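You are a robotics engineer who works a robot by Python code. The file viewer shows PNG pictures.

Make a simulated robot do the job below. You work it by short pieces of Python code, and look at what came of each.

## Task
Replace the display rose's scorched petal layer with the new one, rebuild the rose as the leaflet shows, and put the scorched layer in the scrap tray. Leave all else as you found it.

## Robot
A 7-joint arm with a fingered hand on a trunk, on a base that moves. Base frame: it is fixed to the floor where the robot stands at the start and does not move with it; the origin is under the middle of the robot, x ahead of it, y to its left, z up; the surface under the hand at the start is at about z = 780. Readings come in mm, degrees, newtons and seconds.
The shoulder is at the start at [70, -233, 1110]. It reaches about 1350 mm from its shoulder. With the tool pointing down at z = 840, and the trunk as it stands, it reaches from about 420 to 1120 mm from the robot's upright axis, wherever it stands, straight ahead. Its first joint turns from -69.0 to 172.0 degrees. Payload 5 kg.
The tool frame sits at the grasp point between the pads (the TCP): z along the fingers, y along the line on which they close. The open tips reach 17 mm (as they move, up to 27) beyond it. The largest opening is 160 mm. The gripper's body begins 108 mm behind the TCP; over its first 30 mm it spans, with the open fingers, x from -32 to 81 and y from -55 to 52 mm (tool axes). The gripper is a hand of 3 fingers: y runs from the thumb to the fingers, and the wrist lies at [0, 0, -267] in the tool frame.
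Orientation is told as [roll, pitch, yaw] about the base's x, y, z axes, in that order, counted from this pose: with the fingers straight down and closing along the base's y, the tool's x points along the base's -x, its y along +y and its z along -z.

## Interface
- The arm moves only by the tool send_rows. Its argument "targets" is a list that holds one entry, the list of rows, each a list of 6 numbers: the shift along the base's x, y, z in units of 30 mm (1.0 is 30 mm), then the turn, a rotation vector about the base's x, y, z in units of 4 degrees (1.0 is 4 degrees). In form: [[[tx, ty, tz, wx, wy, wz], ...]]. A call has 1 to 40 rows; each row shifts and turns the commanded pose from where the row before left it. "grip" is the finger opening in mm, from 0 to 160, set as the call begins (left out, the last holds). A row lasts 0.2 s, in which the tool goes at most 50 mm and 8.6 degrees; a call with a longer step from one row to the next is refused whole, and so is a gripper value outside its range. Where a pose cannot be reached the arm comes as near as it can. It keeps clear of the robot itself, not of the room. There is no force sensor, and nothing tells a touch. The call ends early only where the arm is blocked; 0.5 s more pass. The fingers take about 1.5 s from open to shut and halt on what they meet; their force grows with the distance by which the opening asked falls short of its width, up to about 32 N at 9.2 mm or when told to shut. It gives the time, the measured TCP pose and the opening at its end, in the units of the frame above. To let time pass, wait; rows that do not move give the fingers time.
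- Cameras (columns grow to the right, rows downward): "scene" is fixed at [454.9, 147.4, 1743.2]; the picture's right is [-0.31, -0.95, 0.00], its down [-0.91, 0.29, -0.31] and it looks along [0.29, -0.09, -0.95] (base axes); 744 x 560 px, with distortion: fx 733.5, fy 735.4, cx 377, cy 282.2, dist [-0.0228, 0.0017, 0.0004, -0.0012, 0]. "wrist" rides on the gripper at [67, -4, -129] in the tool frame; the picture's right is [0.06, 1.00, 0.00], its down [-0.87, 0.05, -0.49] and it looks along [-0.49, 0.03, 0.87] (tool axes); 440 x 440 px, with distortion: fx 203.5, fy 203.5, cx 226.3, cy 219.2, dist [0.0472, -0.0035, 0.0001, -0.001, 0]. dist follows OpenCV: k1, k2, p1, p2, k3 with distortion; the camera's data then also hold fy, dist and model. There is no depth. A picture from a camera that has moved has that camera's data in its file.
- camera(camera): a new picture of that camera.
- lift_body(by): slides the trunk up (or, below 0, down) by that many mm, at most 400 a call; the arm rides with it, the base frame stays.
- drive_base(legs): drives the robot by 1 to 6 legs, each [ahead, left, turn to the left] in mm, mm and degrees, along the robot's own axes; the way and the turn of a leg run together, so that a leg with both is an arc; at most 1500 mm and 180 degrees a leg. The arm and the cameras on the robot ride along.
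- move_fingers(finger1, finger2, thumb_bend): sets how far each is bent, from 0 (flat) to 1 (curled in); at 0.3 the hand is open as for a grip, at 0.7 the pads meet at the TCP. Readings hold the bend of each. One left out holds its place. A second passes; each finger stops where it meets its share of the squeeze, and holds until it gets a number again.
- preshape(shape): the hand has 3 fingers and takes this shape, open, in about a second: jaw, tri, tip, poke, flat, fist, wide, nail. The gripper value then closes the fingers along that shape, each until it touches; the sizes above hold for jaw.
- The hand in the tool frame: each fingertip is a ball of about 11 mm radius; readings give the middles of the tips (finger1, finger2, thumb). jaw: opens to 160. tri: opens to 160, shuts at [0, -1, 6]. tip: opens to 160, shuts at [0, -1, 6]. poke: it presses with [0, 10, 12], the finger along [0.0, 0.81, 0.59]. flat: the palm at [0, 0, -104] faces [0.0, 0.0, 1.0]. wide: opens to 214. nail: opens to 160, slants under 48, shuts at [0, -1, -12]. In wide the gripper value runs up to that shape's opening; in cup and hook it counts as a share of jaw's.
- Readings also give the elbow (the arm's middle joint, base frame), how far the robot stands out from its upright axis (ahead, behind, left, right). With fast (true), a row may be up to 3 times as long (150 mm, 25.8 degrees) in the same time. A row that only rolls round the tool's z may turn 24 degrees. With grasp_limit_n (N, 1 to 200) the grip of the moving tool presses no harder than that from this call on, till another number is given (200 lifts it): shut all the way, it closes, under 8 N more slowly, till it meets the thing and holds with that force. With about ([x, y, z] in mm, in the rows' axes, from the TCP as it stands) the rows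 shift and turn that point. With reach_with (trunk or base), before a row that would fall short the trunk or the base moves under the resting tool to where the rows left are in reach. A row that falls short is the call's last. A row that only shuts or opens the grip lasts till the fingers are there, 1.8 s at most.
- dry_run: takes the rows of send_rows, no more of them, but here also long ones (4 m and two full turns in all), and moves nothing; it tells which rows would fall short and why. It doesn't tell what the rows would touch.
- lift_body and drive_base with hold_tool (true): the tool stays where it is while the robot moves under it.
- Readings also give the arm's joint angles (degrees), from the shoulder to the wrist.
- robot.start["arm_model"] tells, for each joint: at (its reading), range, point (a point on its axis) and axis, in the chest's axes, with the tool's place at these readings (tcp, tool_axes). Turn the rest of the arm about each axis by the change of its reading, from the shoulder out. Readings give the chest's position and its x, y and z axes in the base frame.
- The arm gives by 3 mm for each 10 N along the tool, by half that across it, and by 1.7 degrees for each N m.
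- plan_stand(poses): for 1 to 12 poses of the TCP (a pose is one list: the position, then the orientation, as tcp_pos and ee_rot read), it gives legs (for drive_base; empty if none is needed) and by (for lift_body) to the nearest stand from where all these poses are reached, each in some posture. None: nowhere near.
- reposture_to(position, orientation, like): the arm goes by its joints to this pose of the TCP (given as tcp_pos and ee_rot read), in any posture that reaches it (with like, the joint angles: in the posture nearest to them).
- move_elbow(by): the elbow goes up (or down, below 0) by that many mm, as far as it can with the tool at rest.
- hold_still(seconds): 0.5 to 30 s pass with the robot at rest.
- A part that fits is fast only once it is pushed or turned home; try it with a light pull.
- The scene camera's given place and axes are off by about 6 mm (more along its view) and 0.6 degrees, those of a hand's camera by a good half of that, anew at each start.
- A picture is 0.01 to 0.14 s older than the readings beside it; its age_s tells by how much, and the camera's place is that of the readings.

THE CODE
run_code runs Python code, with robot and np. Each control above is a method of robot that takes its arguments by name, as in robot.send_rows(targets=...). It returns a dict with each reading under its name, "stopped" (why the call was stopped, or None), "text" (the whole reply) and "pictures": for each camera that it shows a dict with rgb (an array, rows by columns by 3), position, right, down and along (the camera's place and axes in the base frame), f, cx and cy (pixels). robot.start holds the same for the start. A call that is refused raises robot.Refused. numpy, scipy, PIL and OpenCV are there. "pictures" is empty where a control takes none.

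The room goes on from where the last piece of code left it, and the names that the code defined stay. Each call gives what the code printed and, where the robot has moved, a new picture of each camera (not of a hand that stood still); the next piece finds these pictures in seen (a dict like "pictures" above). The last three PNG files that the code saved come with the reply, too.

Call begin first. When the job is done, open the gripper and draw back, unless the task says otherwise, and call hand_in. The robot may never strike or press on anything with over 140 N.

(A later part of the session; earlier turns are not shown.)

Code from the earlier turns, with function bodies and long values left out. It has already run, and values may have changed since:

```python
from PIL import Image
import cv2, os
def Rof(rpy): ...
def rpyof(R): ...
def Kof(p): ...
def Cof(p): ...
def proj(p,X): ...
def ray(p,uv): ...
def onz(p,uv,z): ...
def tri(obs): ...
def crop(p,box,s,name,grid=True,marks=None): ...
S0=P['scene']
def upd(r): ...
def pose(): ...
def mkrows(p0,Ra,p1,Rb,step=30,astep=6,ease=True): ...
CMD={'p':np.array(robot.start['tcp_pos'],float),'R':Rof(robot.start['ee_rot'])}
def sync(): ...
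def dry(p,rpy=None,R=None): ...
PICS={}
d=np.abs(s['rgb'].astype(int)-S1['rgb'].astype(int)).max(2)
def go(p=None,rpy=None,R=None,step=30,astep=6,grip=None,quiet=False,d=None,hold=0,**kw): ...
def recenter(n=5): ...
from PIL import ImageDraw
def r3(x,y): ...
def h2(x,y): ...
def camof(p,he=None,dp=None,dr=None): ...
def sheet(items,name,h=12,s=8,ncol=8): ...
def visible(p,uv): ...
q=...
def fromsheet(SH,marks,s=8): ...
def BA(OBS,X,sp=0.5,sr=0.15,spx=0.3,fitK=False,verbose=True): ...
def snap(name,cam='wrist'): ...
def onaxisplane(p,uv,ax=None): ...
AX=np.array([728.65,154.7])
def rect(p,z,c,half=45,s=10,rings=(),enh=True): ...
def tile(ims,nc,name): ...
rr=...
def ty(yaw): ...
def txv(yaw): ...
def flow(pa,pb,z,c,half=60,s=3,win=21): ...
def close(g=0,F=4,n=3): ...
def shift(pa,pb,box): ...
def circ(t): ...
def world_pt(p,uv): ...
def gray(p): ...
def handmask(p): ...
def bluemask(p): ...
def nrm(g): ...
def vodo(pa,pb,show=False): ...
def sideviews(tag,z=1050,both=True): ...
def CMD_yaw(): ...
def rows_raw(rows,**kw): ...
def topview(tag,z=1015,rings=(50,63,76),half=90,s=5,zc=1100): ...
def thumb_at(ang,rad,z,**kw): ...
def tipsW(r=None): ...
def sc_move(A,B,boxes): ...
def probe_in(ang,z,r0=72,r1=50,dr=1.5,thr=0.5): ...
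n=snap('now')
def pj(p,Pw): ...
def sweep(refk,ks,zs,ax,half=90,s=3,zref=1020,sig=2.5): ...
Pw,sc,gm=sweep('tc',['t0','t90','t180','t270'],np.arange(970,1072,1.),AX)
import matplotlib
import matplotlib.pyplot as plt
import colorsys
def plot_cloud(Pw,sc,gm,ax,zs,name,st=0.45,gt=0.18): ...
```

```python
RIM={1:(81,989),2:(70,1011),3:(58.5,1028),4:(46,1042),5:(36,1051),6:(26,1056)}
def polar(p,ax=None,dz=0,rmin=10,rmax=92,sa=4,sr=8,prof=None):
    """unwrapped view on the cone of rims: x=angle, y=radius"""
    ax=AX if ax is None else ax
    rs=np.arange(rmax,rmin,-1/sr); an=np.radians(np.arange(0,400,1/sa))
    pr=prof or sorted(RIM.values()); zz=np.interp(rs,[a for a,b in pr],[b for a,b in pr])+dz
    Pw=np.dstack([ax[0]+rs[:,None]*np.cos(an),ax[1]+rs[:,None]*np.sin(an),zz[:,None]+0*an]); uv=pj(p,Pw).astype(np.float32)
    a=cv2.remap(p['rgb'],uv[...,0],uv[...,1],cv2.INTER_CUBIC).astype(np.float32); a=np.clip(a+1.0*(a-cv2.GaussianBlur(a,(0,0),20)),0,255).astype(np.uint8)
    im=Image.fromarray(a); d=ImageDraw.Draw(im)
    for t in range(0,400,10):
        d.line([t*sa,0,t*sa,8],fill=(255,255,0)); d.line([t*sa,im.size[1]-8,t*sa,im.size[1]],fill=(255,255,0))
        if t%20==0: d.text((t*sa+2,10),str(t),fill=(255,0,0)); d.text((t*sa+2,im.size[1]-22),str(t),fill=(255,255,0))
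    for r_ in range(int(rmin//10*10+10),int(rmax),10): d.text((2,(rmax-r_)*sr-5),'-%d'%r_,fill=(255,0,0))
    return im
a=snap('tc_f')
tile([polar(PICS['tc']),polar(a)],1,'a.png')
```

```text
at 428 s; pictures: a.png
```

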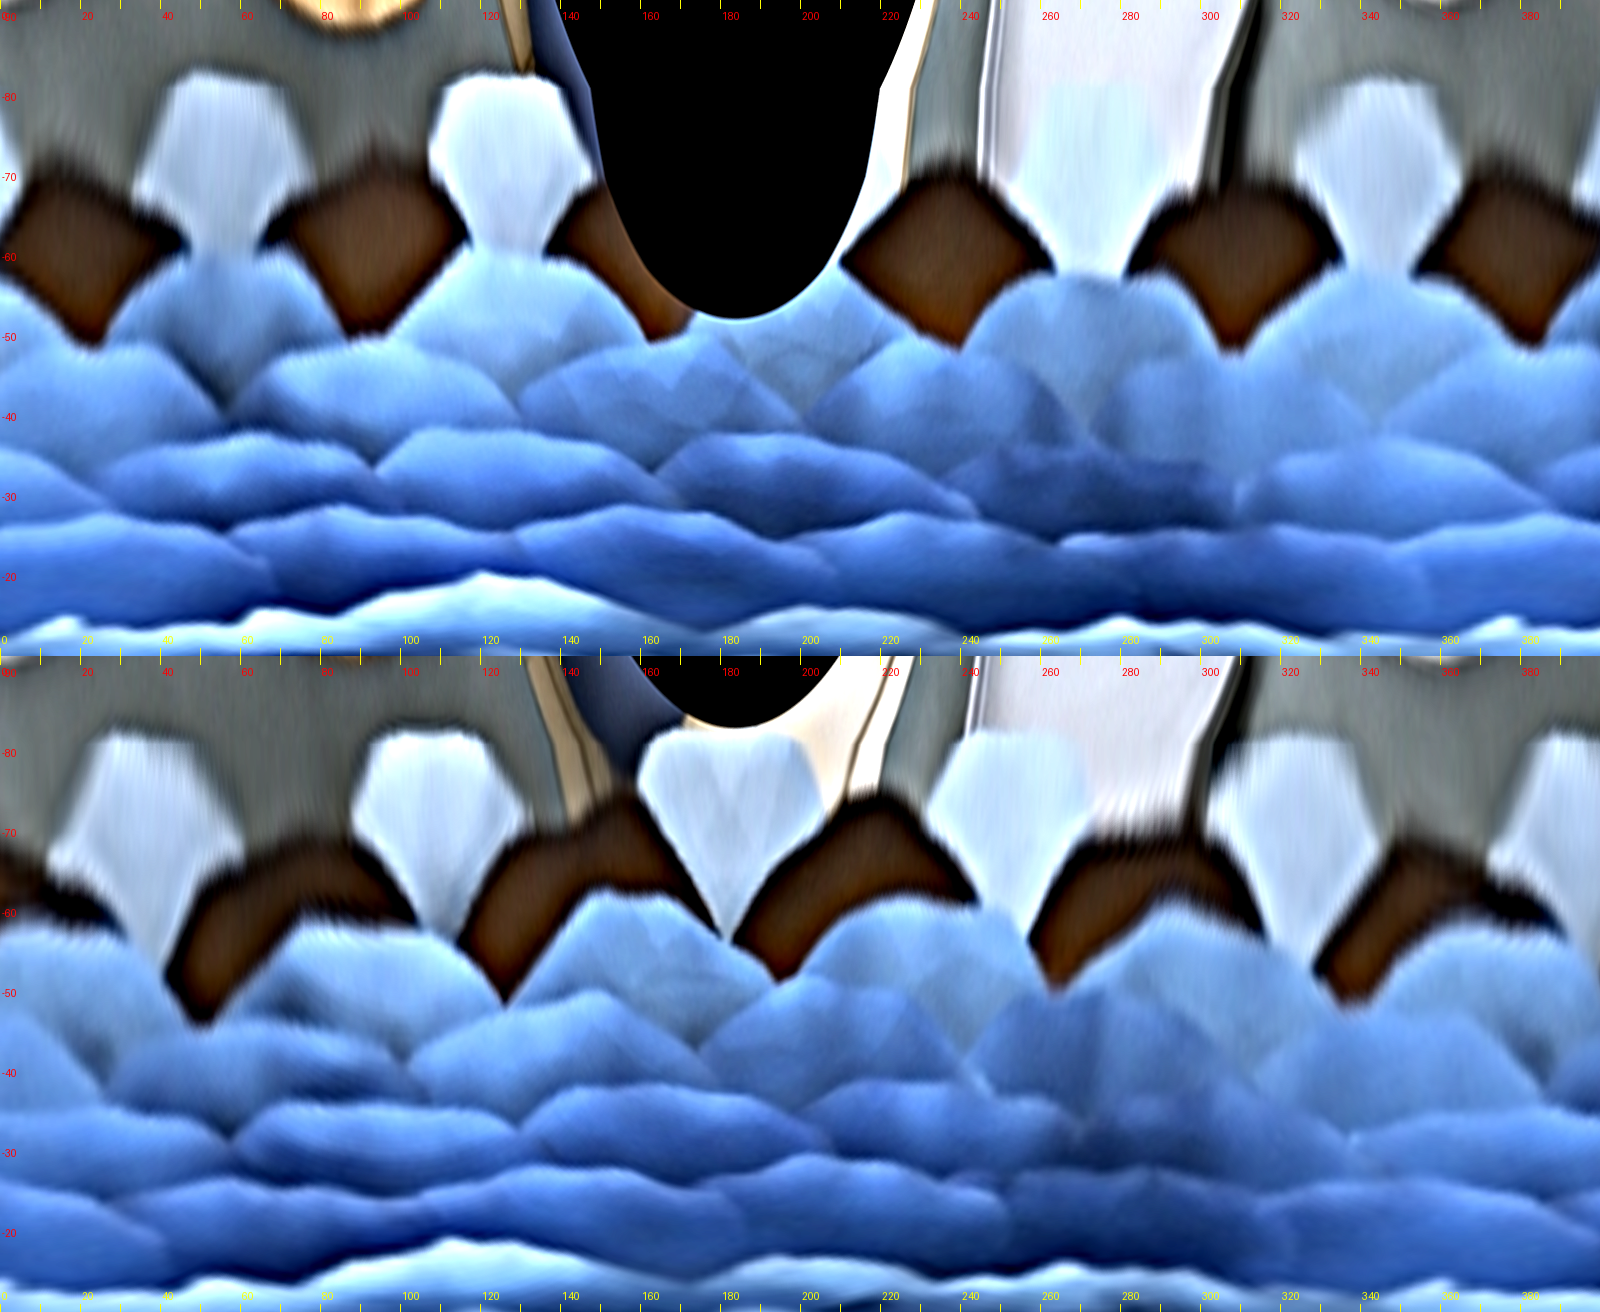

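```python
go([731,155,1110],[0,0,90],astep=8,quiet=True)
go([731,155,1085],[0,-28,90],quiet=True)
go([731,165,1050],[0,-58,90],hold=2,quiet=True); snap('v90_f')
upd(robot.preshape(shape='wide')); go(hold=5,quiet=True)
go([731,150,1000],[0,-58,90],hold=2,quiet=True); snap('w90_f')
go([731,150,1050],[0,-58,90],quiet=True)
go([731,155,1110],[0,-28,90],quiet=True)
upd(robot.preshape(shape='jaw'))
go([731,155,1110],[0,0,0],astep=8,quiet=True)
tile([crop(PICS[k],(100,70,350,250),3.6,None).rotate(180) for k in ['v90','v90_f']],2,'a.png')
crop(PICS['w90_f'],(90,120,360,310),6,None,grid=False).rotate(180).save('b.png')
```

```text
at 443 s; pictures: scene, wrist, a.png, b.png
```

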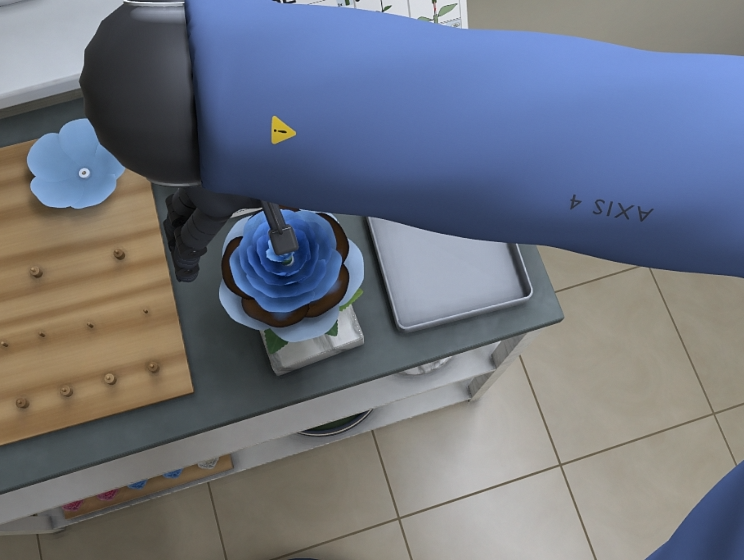

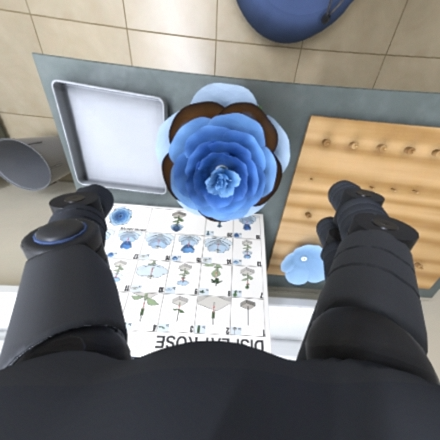

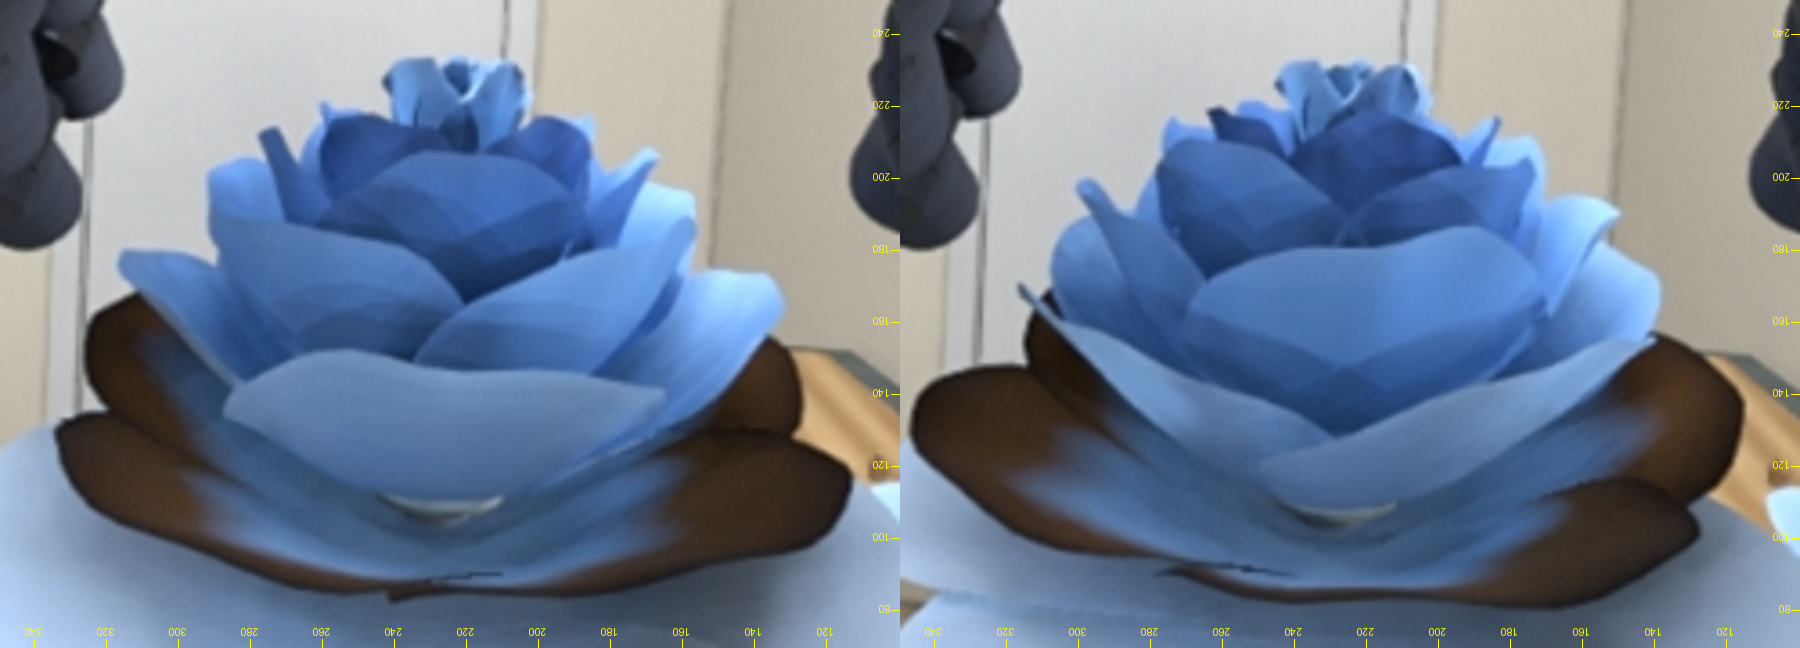

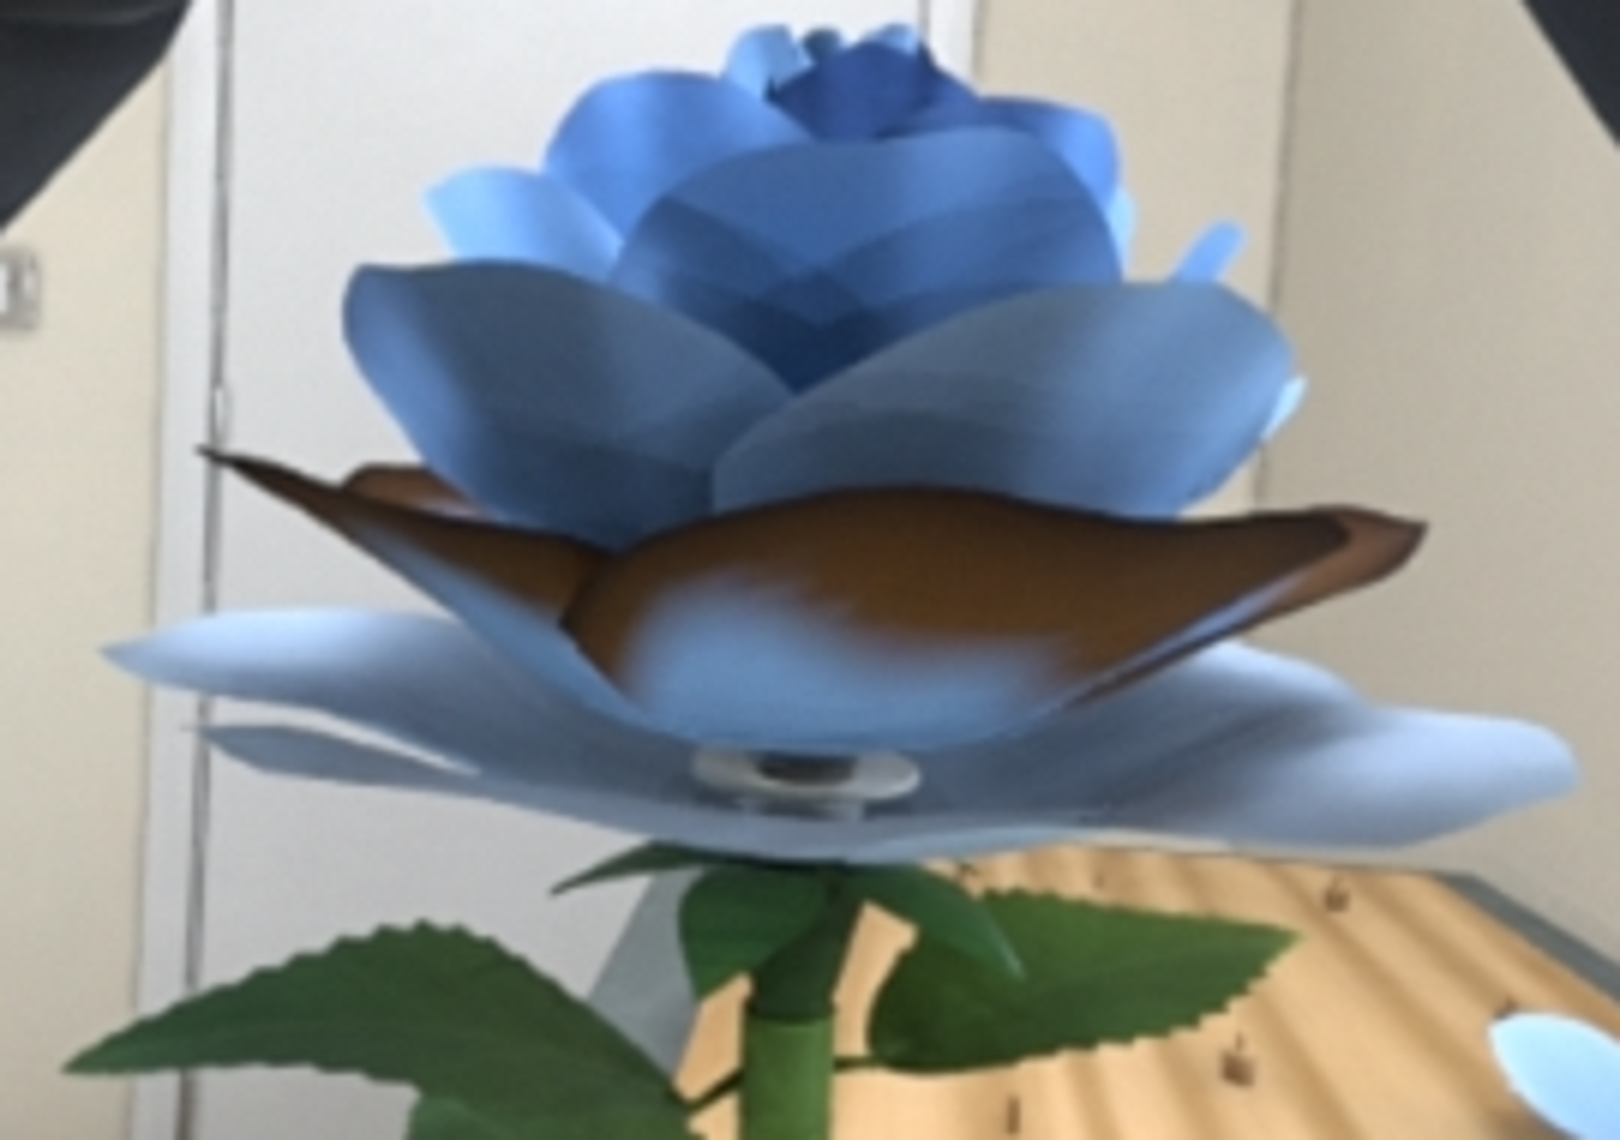

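```python
yaw=-3.5
go([*AX,1100],[0,0,yaw],grip=128,grasp_limit_n=200,hold=7,quiet=True)
go([*AX,1040],step=15,hold=1,quiet=True); 
go([*AX,1030],step=3,hold=1,quiet=True); ref=snap('ref'); print(tipsW())
r=close(70,3); a=snap('g'); print(tipsW(),vodo(ref,a)[0])
tile([crop(k,(110,90,340,290),4,None) for k in [ref,a]],2,'a.png')
```

```text
[[  97.87   75.58 1023.9 ]
 [  74.75   76.1  1023.7 ]
 [ 267.03   76.   1025.  ]]
t 454.2 open 74.7 [[14.8, 45.0, 8.0], [-14.9, 51.0, 6.9], [0.3, -48.5, 4.4]] [0.53, 0.5, 0.51] err [ 1.35  0.8  -1.1 ] [-0.41 -0.08  0.1 ]
[[ 104.71   47.37 1022.  ]
 [  70.21   53.13 1023.1 ]
 [ 266.15   48.5  1025.6 ]] [-0.17 -0.08 -0.24 -0.08 -0.05 -0.01]
at 454 s; pictures: scene, wrist, a.png
```

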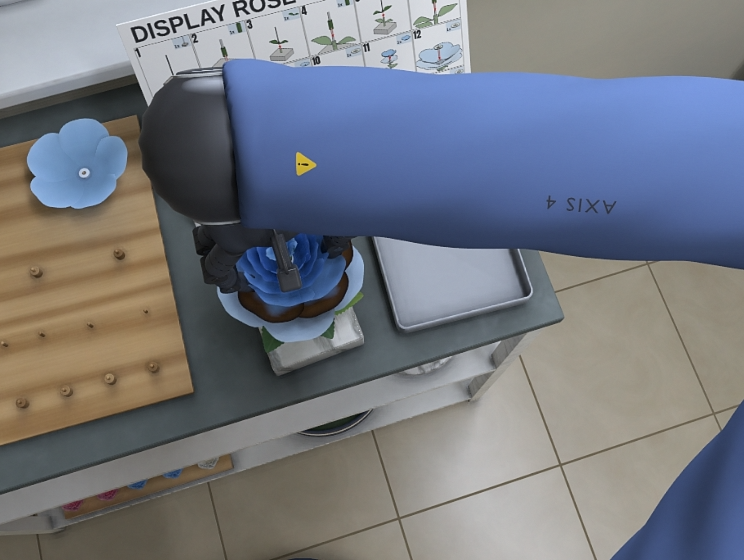

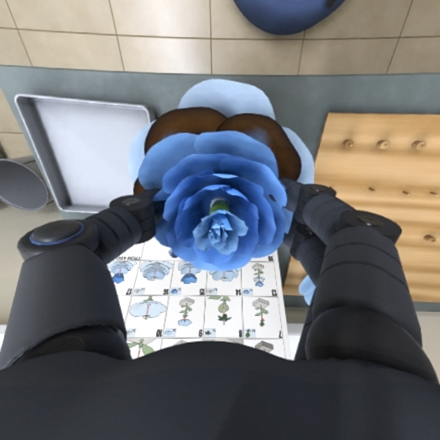

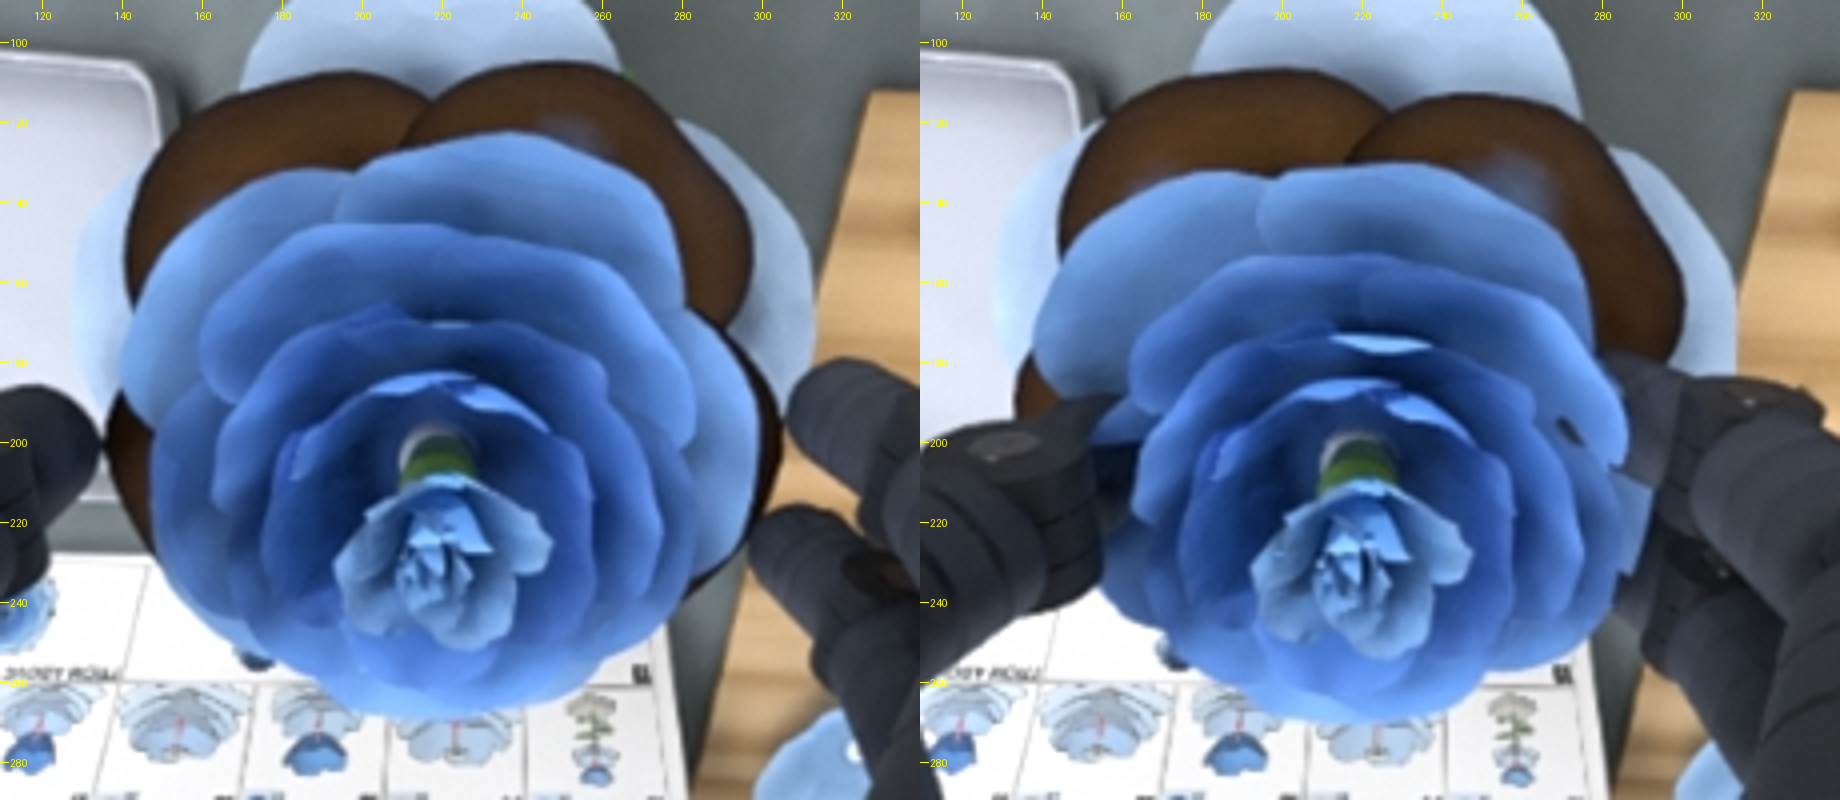

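```python
g=a; ks=[g]; sg=snap('sg','scene')
for i in range(3):
    r=go(d=[0,0,2],step=1,hold=1,quiet=True); b=snap(f'y{i}'); ks.append(b)
    print(CMD['p'][2],r['opening'],tipsW()[:,1],vodo(ref,b)[0][:3],'bud',shift(g,b,(205,218,235,248)),'L4',shift(g,b,(175,147,250,168)),'L3',shift(g,b,(170,126,250,142)),'L2',shift(g,b,(180,100,270,122)))
tile([crop(k,(110,90,340,290),4,None) for k in ks],2,'a.png')
```

```text
1032.0 75.0 [48.62 53.13 48.5 ] [-0.28 -0.65 -1.67] bud [ 1.42 -0.4   0.98] L4 [1.36 1.37 0.99] L3 [0.9  0.26 1.  ] L2 [0.67 0.2  1.  ]
1034.0 75.5 [46.87 53.09 49.7 ] [-0.16 -0.52 -1.6 ] bud [ 1.5  -1.58  0.98] L4 [-1.43 -1.45  0.98] L3 [-0.44 -0.58  1.  ] L2 [ 0.33 -0.31  1.  ]
1036.0 76.1 [48.51 53.94 49.7 ] [-0.56 -0.57 -2.8 ] bud [ 1.12 -1.42  0.97] L4 [-0.15  0.66  0.98] L3 [-0.29  0.1   0.99] L2 [0.18 0.69 0.99]
at 457 s; pictures: scene, wrist, a.png
```

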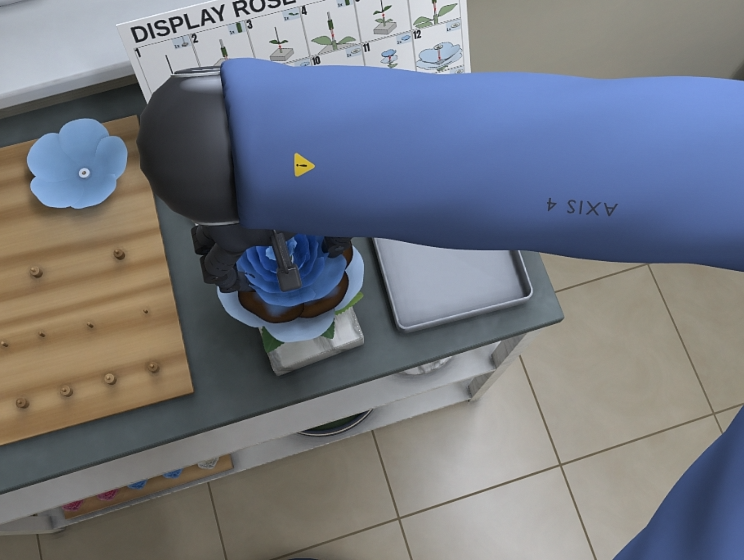

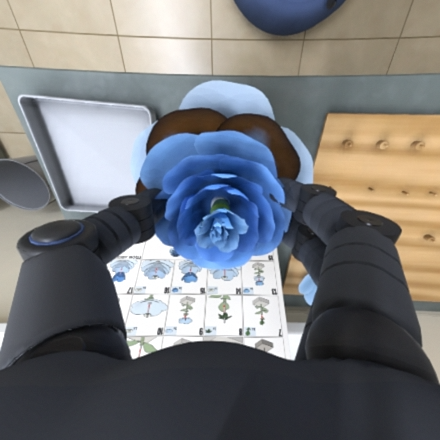

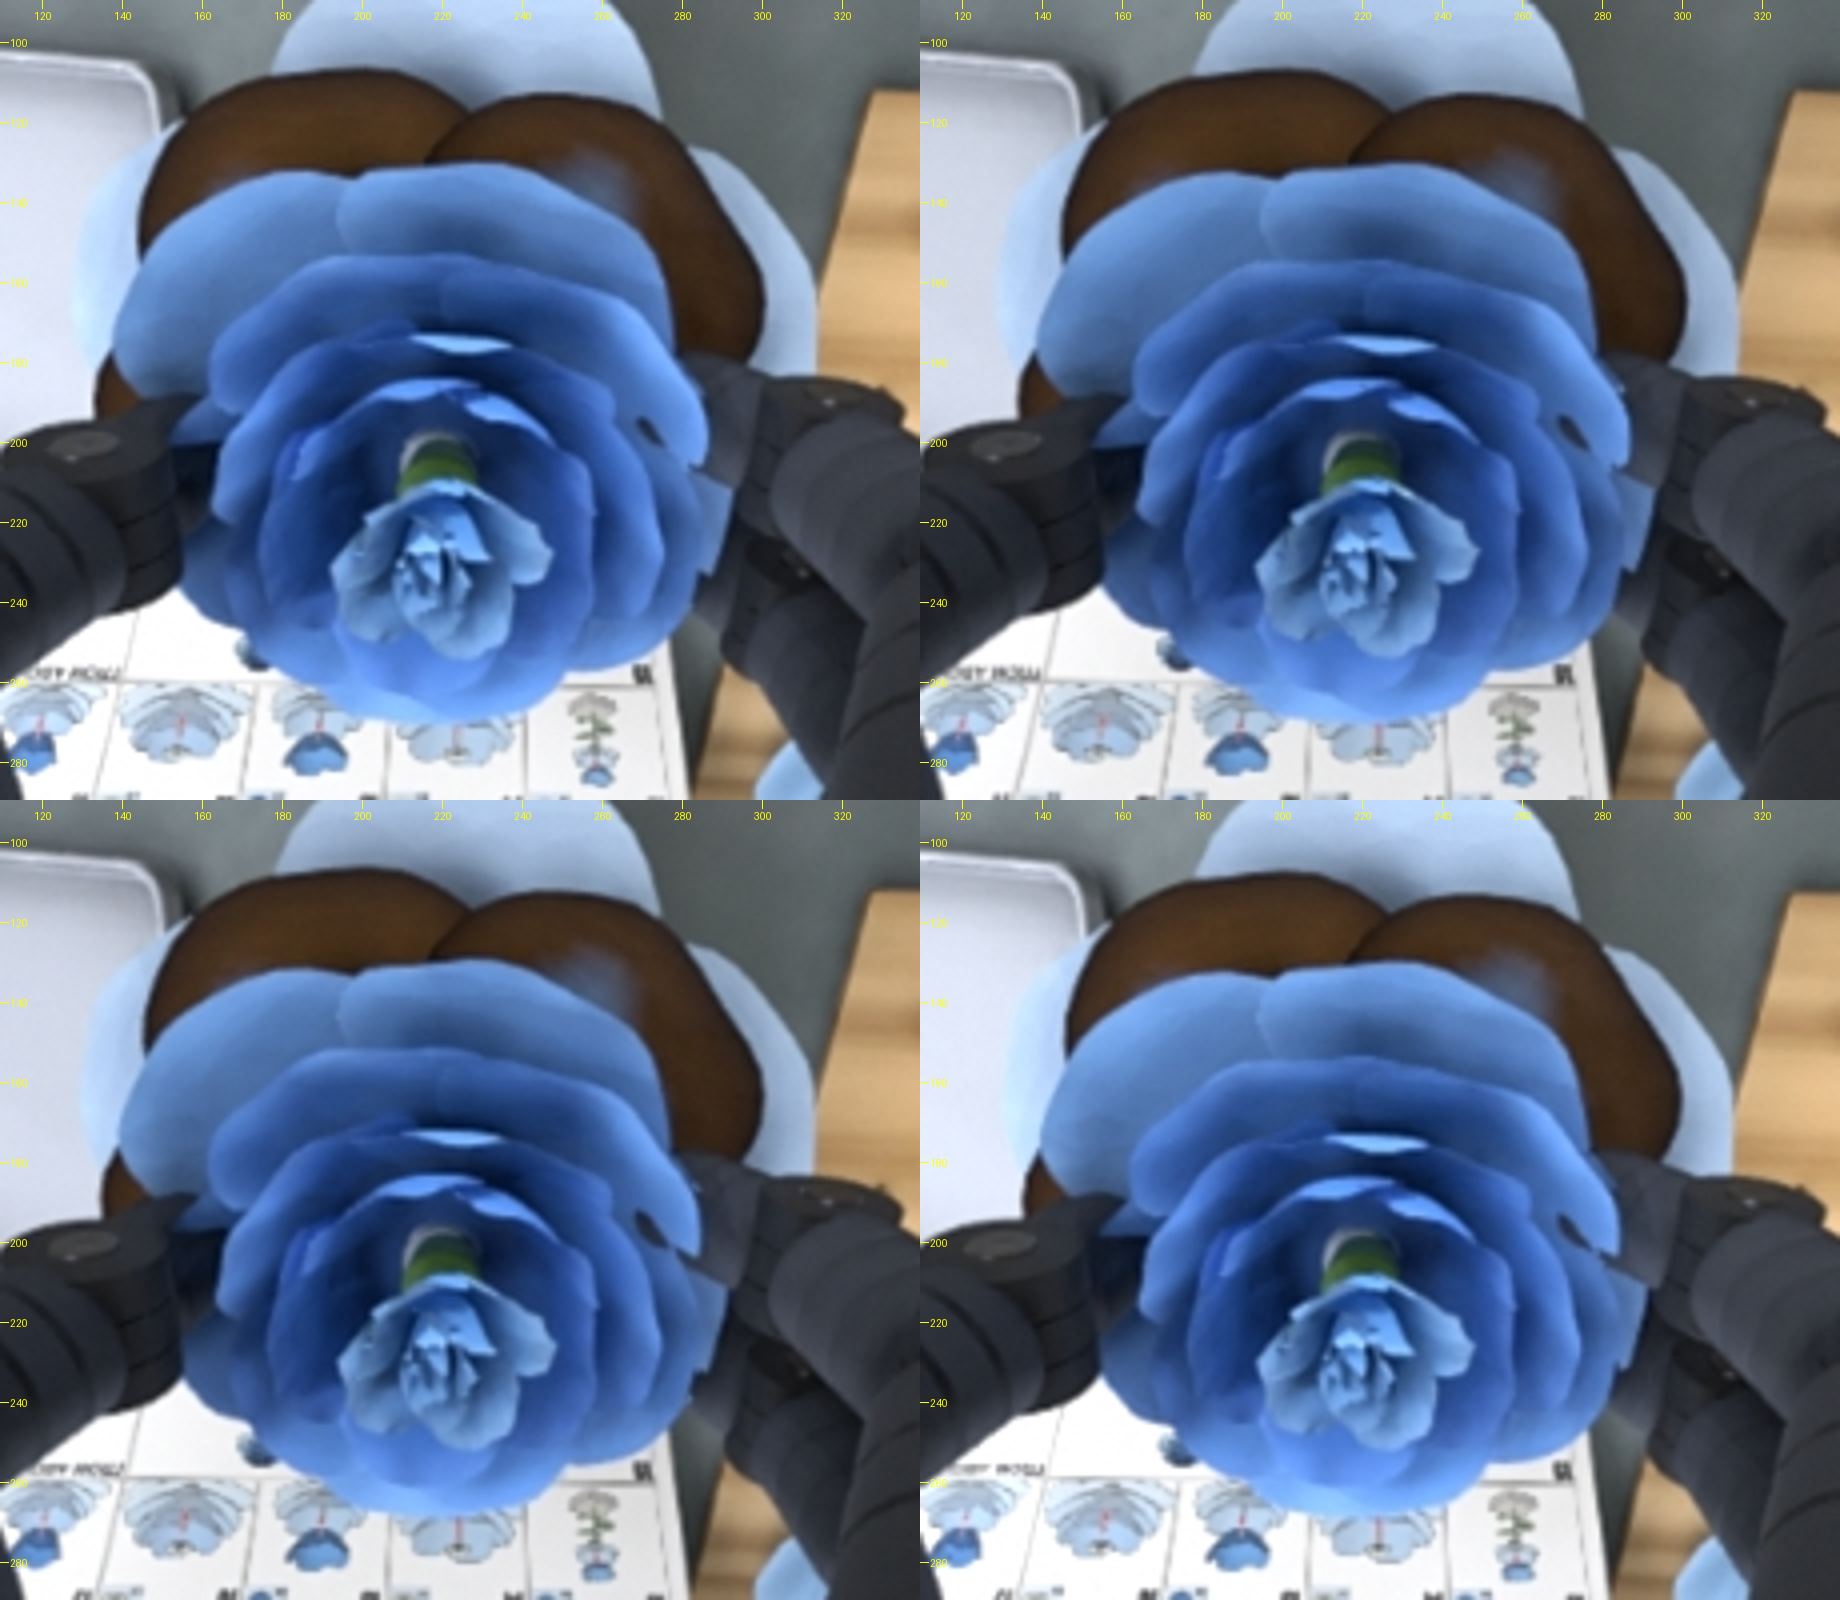

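```python
s=snap('sl','scene')
for n,b in dict(baseL=(268,364,290,380),baseR=(352,325,370,350),L1=(285,330,325,346),L1r=(345,250,370,290),L2=(275,312,320,328),L3=(270,296,310,312),leaf=(345,288,368,310)).items(): print(n,shift(sg,s,b))
print('per mm up:',proj(S0,[680,150,781])-proj(S0,[680,150,780]),proj(S0,[660,150,1001])-proj(S0,[660,150,1000]))
tile([crop(p,(200,220,380,390),5,None) for p in [sg,s]],2,'a.png')
```

```text
baseL [-0.06  0.01  1.  ]
baseR [-0.06  0.    1.  ]
L1 [ 0.05 -0.02  0.99]
L1r [-0.04 -0.46  0.99]
L2 [-0.07  0.33  1.  ]
L3 [0.47 0.01 1.  ]
leaf [ 0.17 -0.15  0.99]
per mm up: [[-0.05 -0.16]] [[-0.08 -0.24]]
at 457 s; pictures: a.png
```

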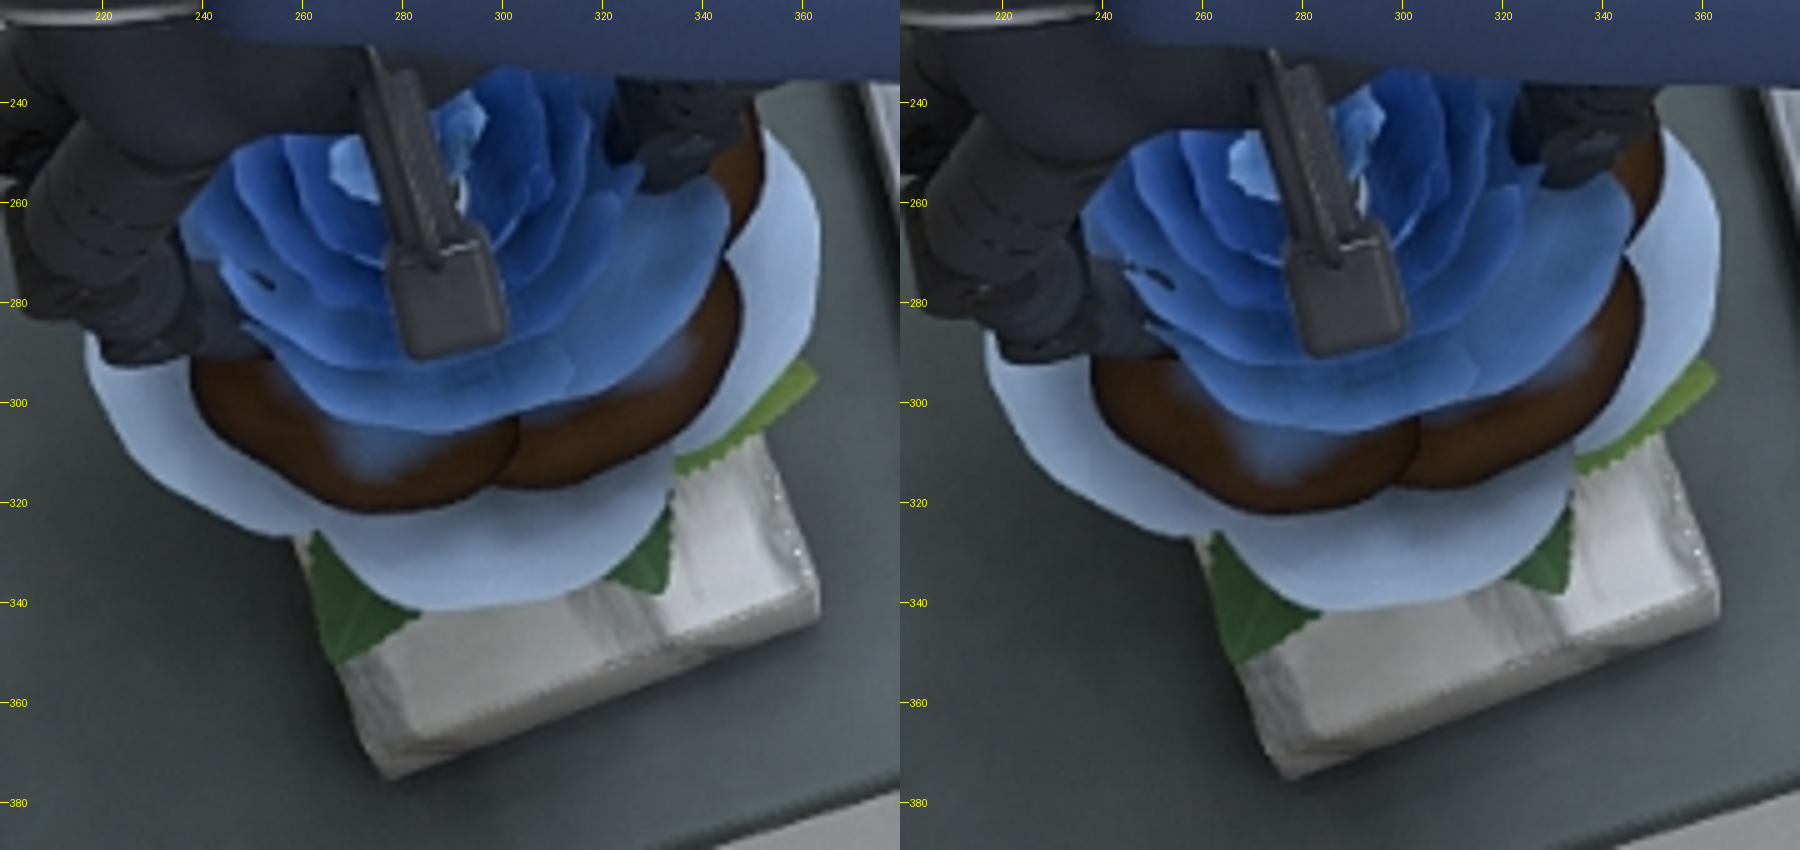

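```python
go([*AX,1031],step=1.5,hold=1,quiet=True); b=snap('y3'); print(vodo(ref,b)[0][:3],'bud',shift(g,b,(205,218,235,248)))
go(grip=128,grasp_limit_n=5,hold=8,quiet=True); b=snap('y4'); print(tipsW(),vodo(ref,b)[0][:3],'bud',shift(g,b,(205,218,235,248)),shift(ref,b,(205,218,235,248)))
go([*AX,1110],step=15,quiet=True)
sideviews('g',both=False)
go([790,155,1110],[0,0,0],hold=2,quiet=True); a=snap('tc_g')
tile([crop(PICS[k],(160,160,290,250),7,None).rotate(180) for k in ['v90','v90_g']]+[crop(PICS[k],(160,125,290,215),7,None).rotate(180) for k in ['u90','u90_g']],2,'a.png')
polar(a).save('b.png')
```

```text
[-0.45 -0.06  0.9 ] bud [ 0.45 -0.59  0.98]
[[  98.11   75.54 1024.3 ]
 [  75.46   76.21 1024.1 ]
 [ 266.28   76.4  1026.  ]] [-0.06  0.05  0.11] bud [ 0.51 -0.59  0.98] [0.04 1.19 0.99]
at 476 s; pictures: scene, wrist, a.png, b.png
```

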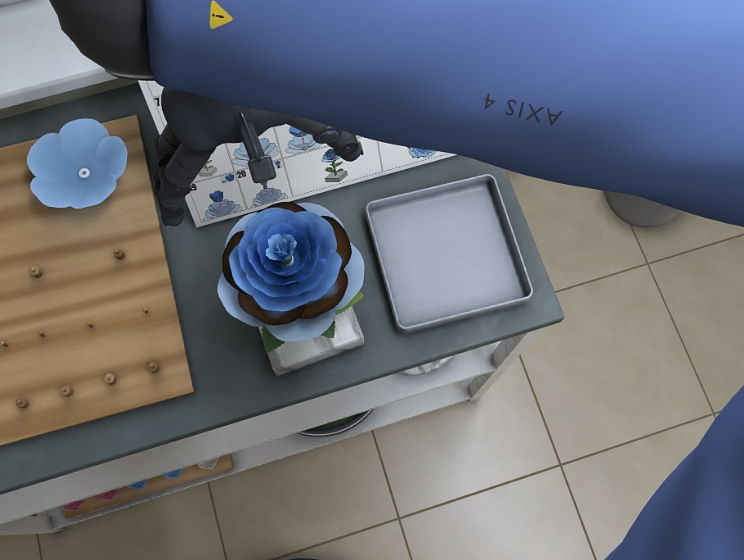

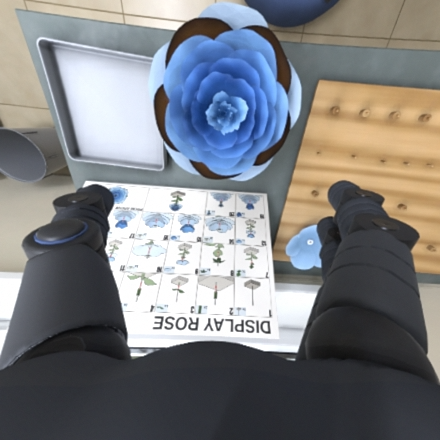

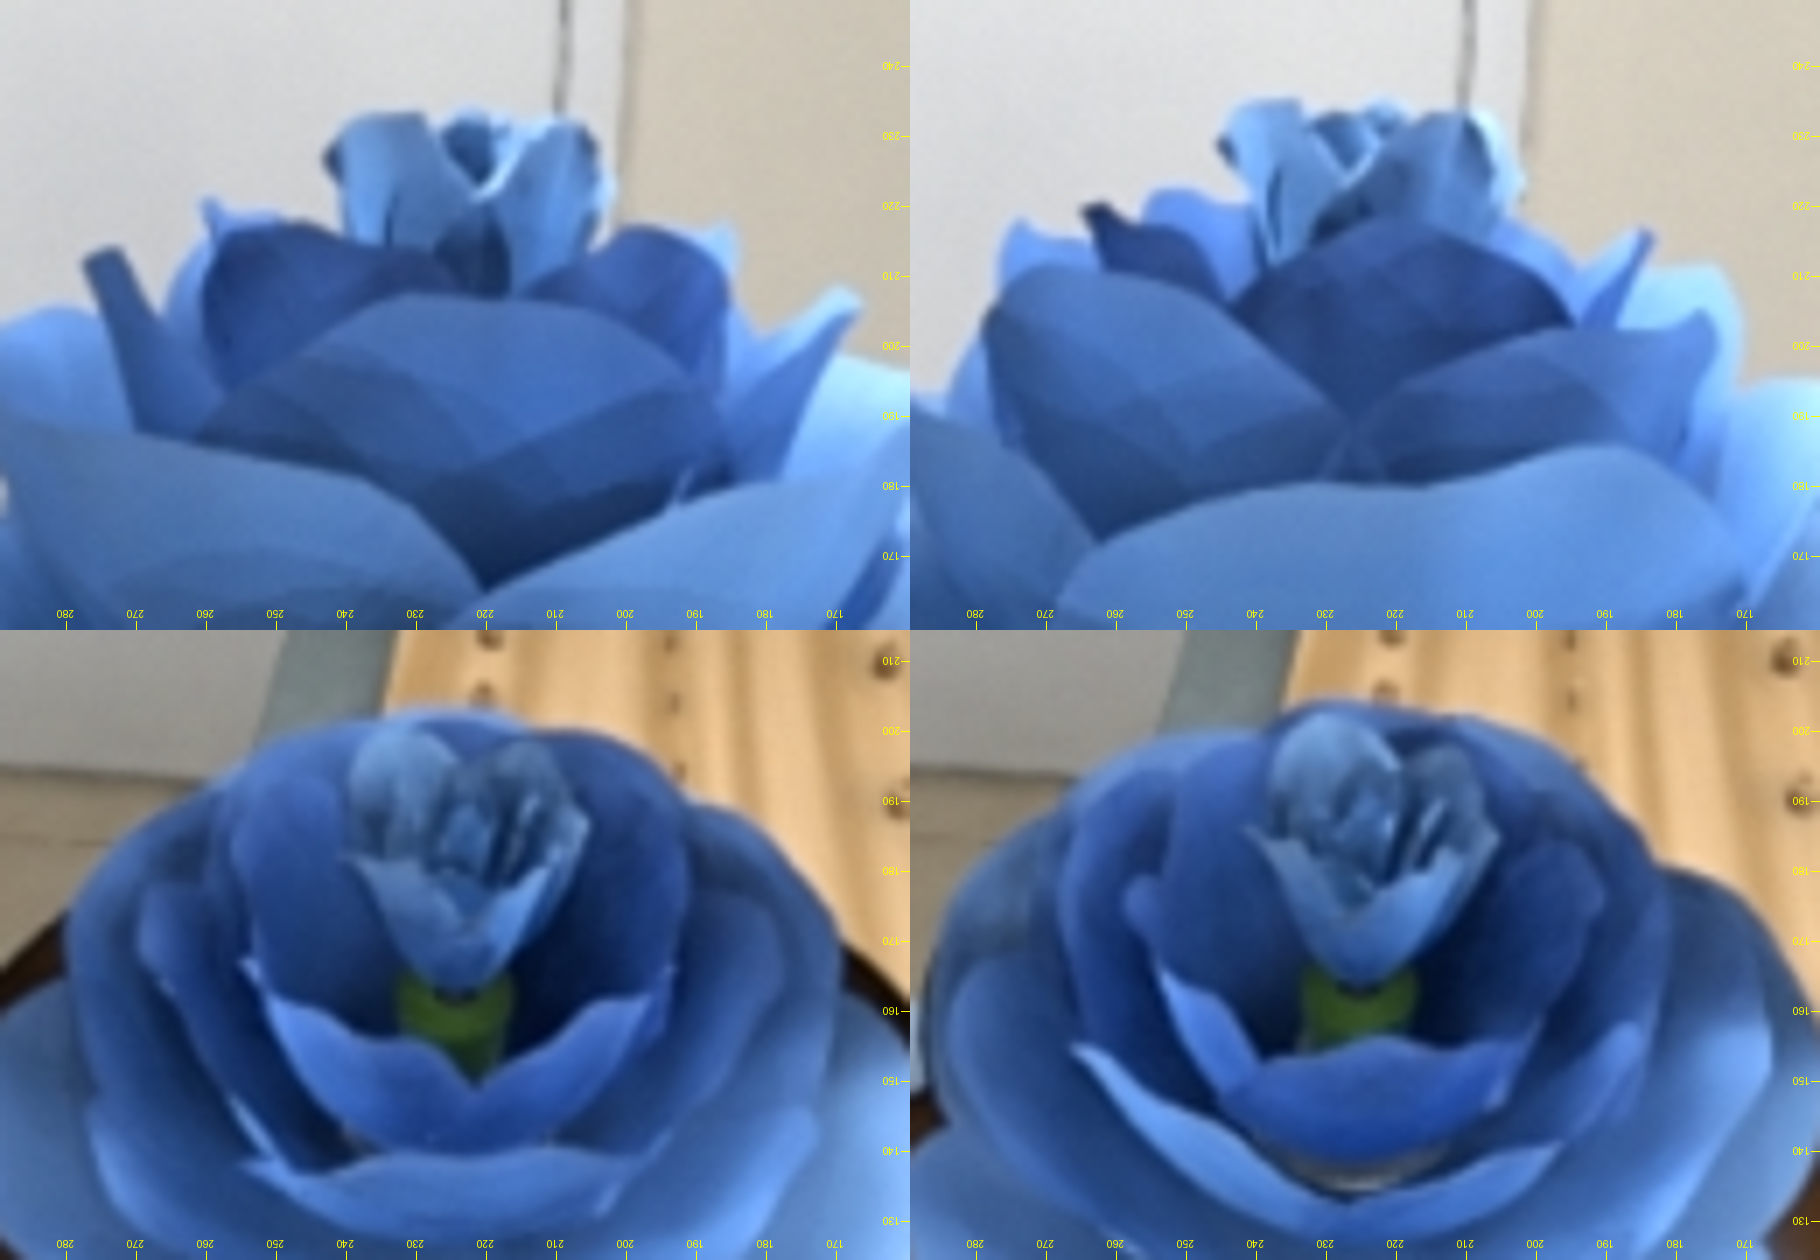

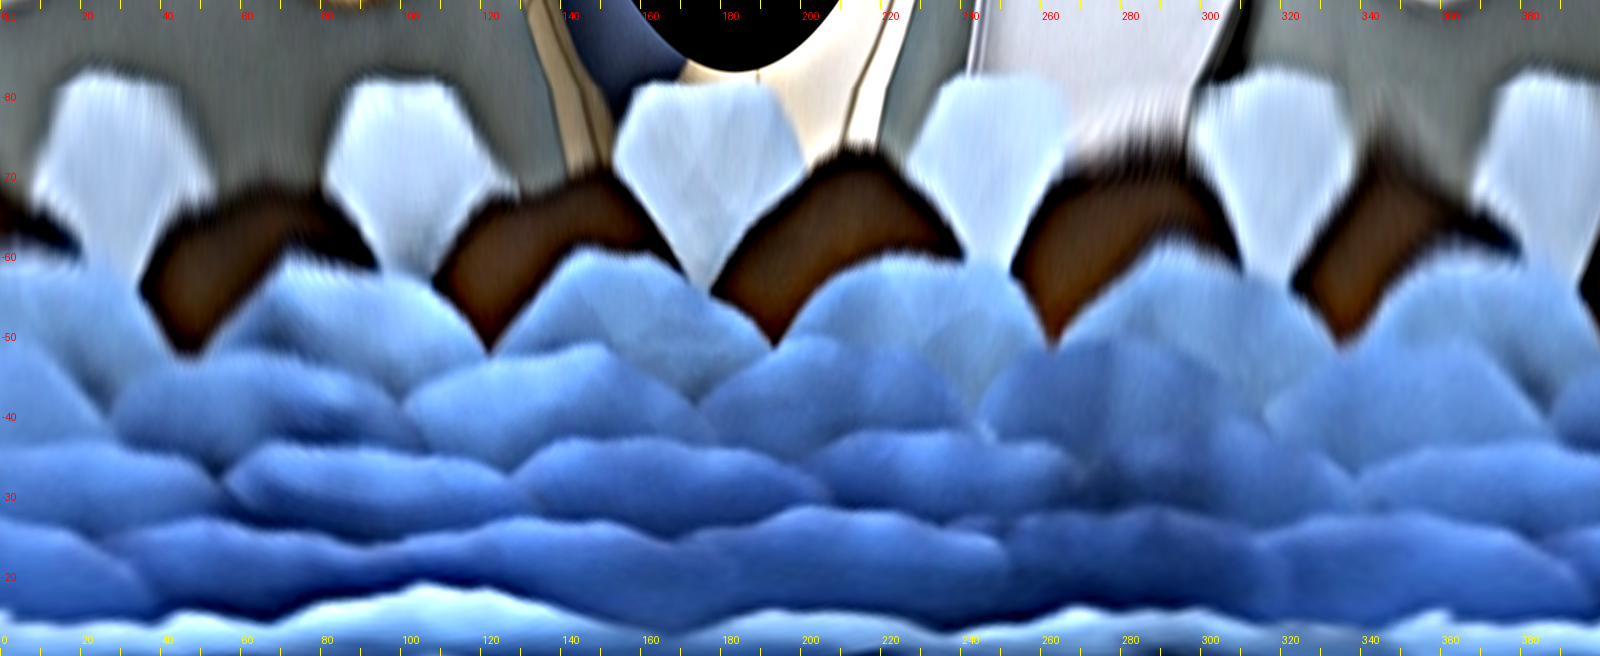

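```python
yaw=-28; c=AX-2.5*ty(yaw)
go([*c,1095],[0,0,yaw],grip=29,grasp_limit_n=200,hold=8,quiet=True)
go([*c,1076],step=5,hold=1,quiet=True); ref=snap('ref'); ks=[ref]
for z in [1070,1068,1066,1064,1062,1060]:
    r=go([*c,z],step=2,hold=1,quiet=True); b=snap(f'd{z}'); ks.append(b); v=vodo(ref,b)[0]
    print(z,r['fingertips'],v)
    if v[2]>1.3: break
tile([crop(k,(165,145,285,255),5,None) for k in ks[-6:]],3,'a.png')
```

```text
1070 [[14.6, 24.9, 5.9], [-15.0, 24.7, 6.0], [0.5, -26.7, 4.4]] [-0.32 -0.38  0.48  0.05 -0.03 -0.  ]
1068 [[14.6, 24.9, 5.9], [-15.0, 24.7, 6.0], [0.5, -26.7, 4.4]] [ 0.01  0.22  1.09  0.1  -0.06  0.02]
1066 [[15.2, 26.3, 6.8], [-15.5, 26.2, 5.8], [0.0, -26.3, 4.3]] [ 0.52  0.25  1.59  0.15 -0.1   0.02]
at 482 s; pictures: scene, wrist, a.png
```

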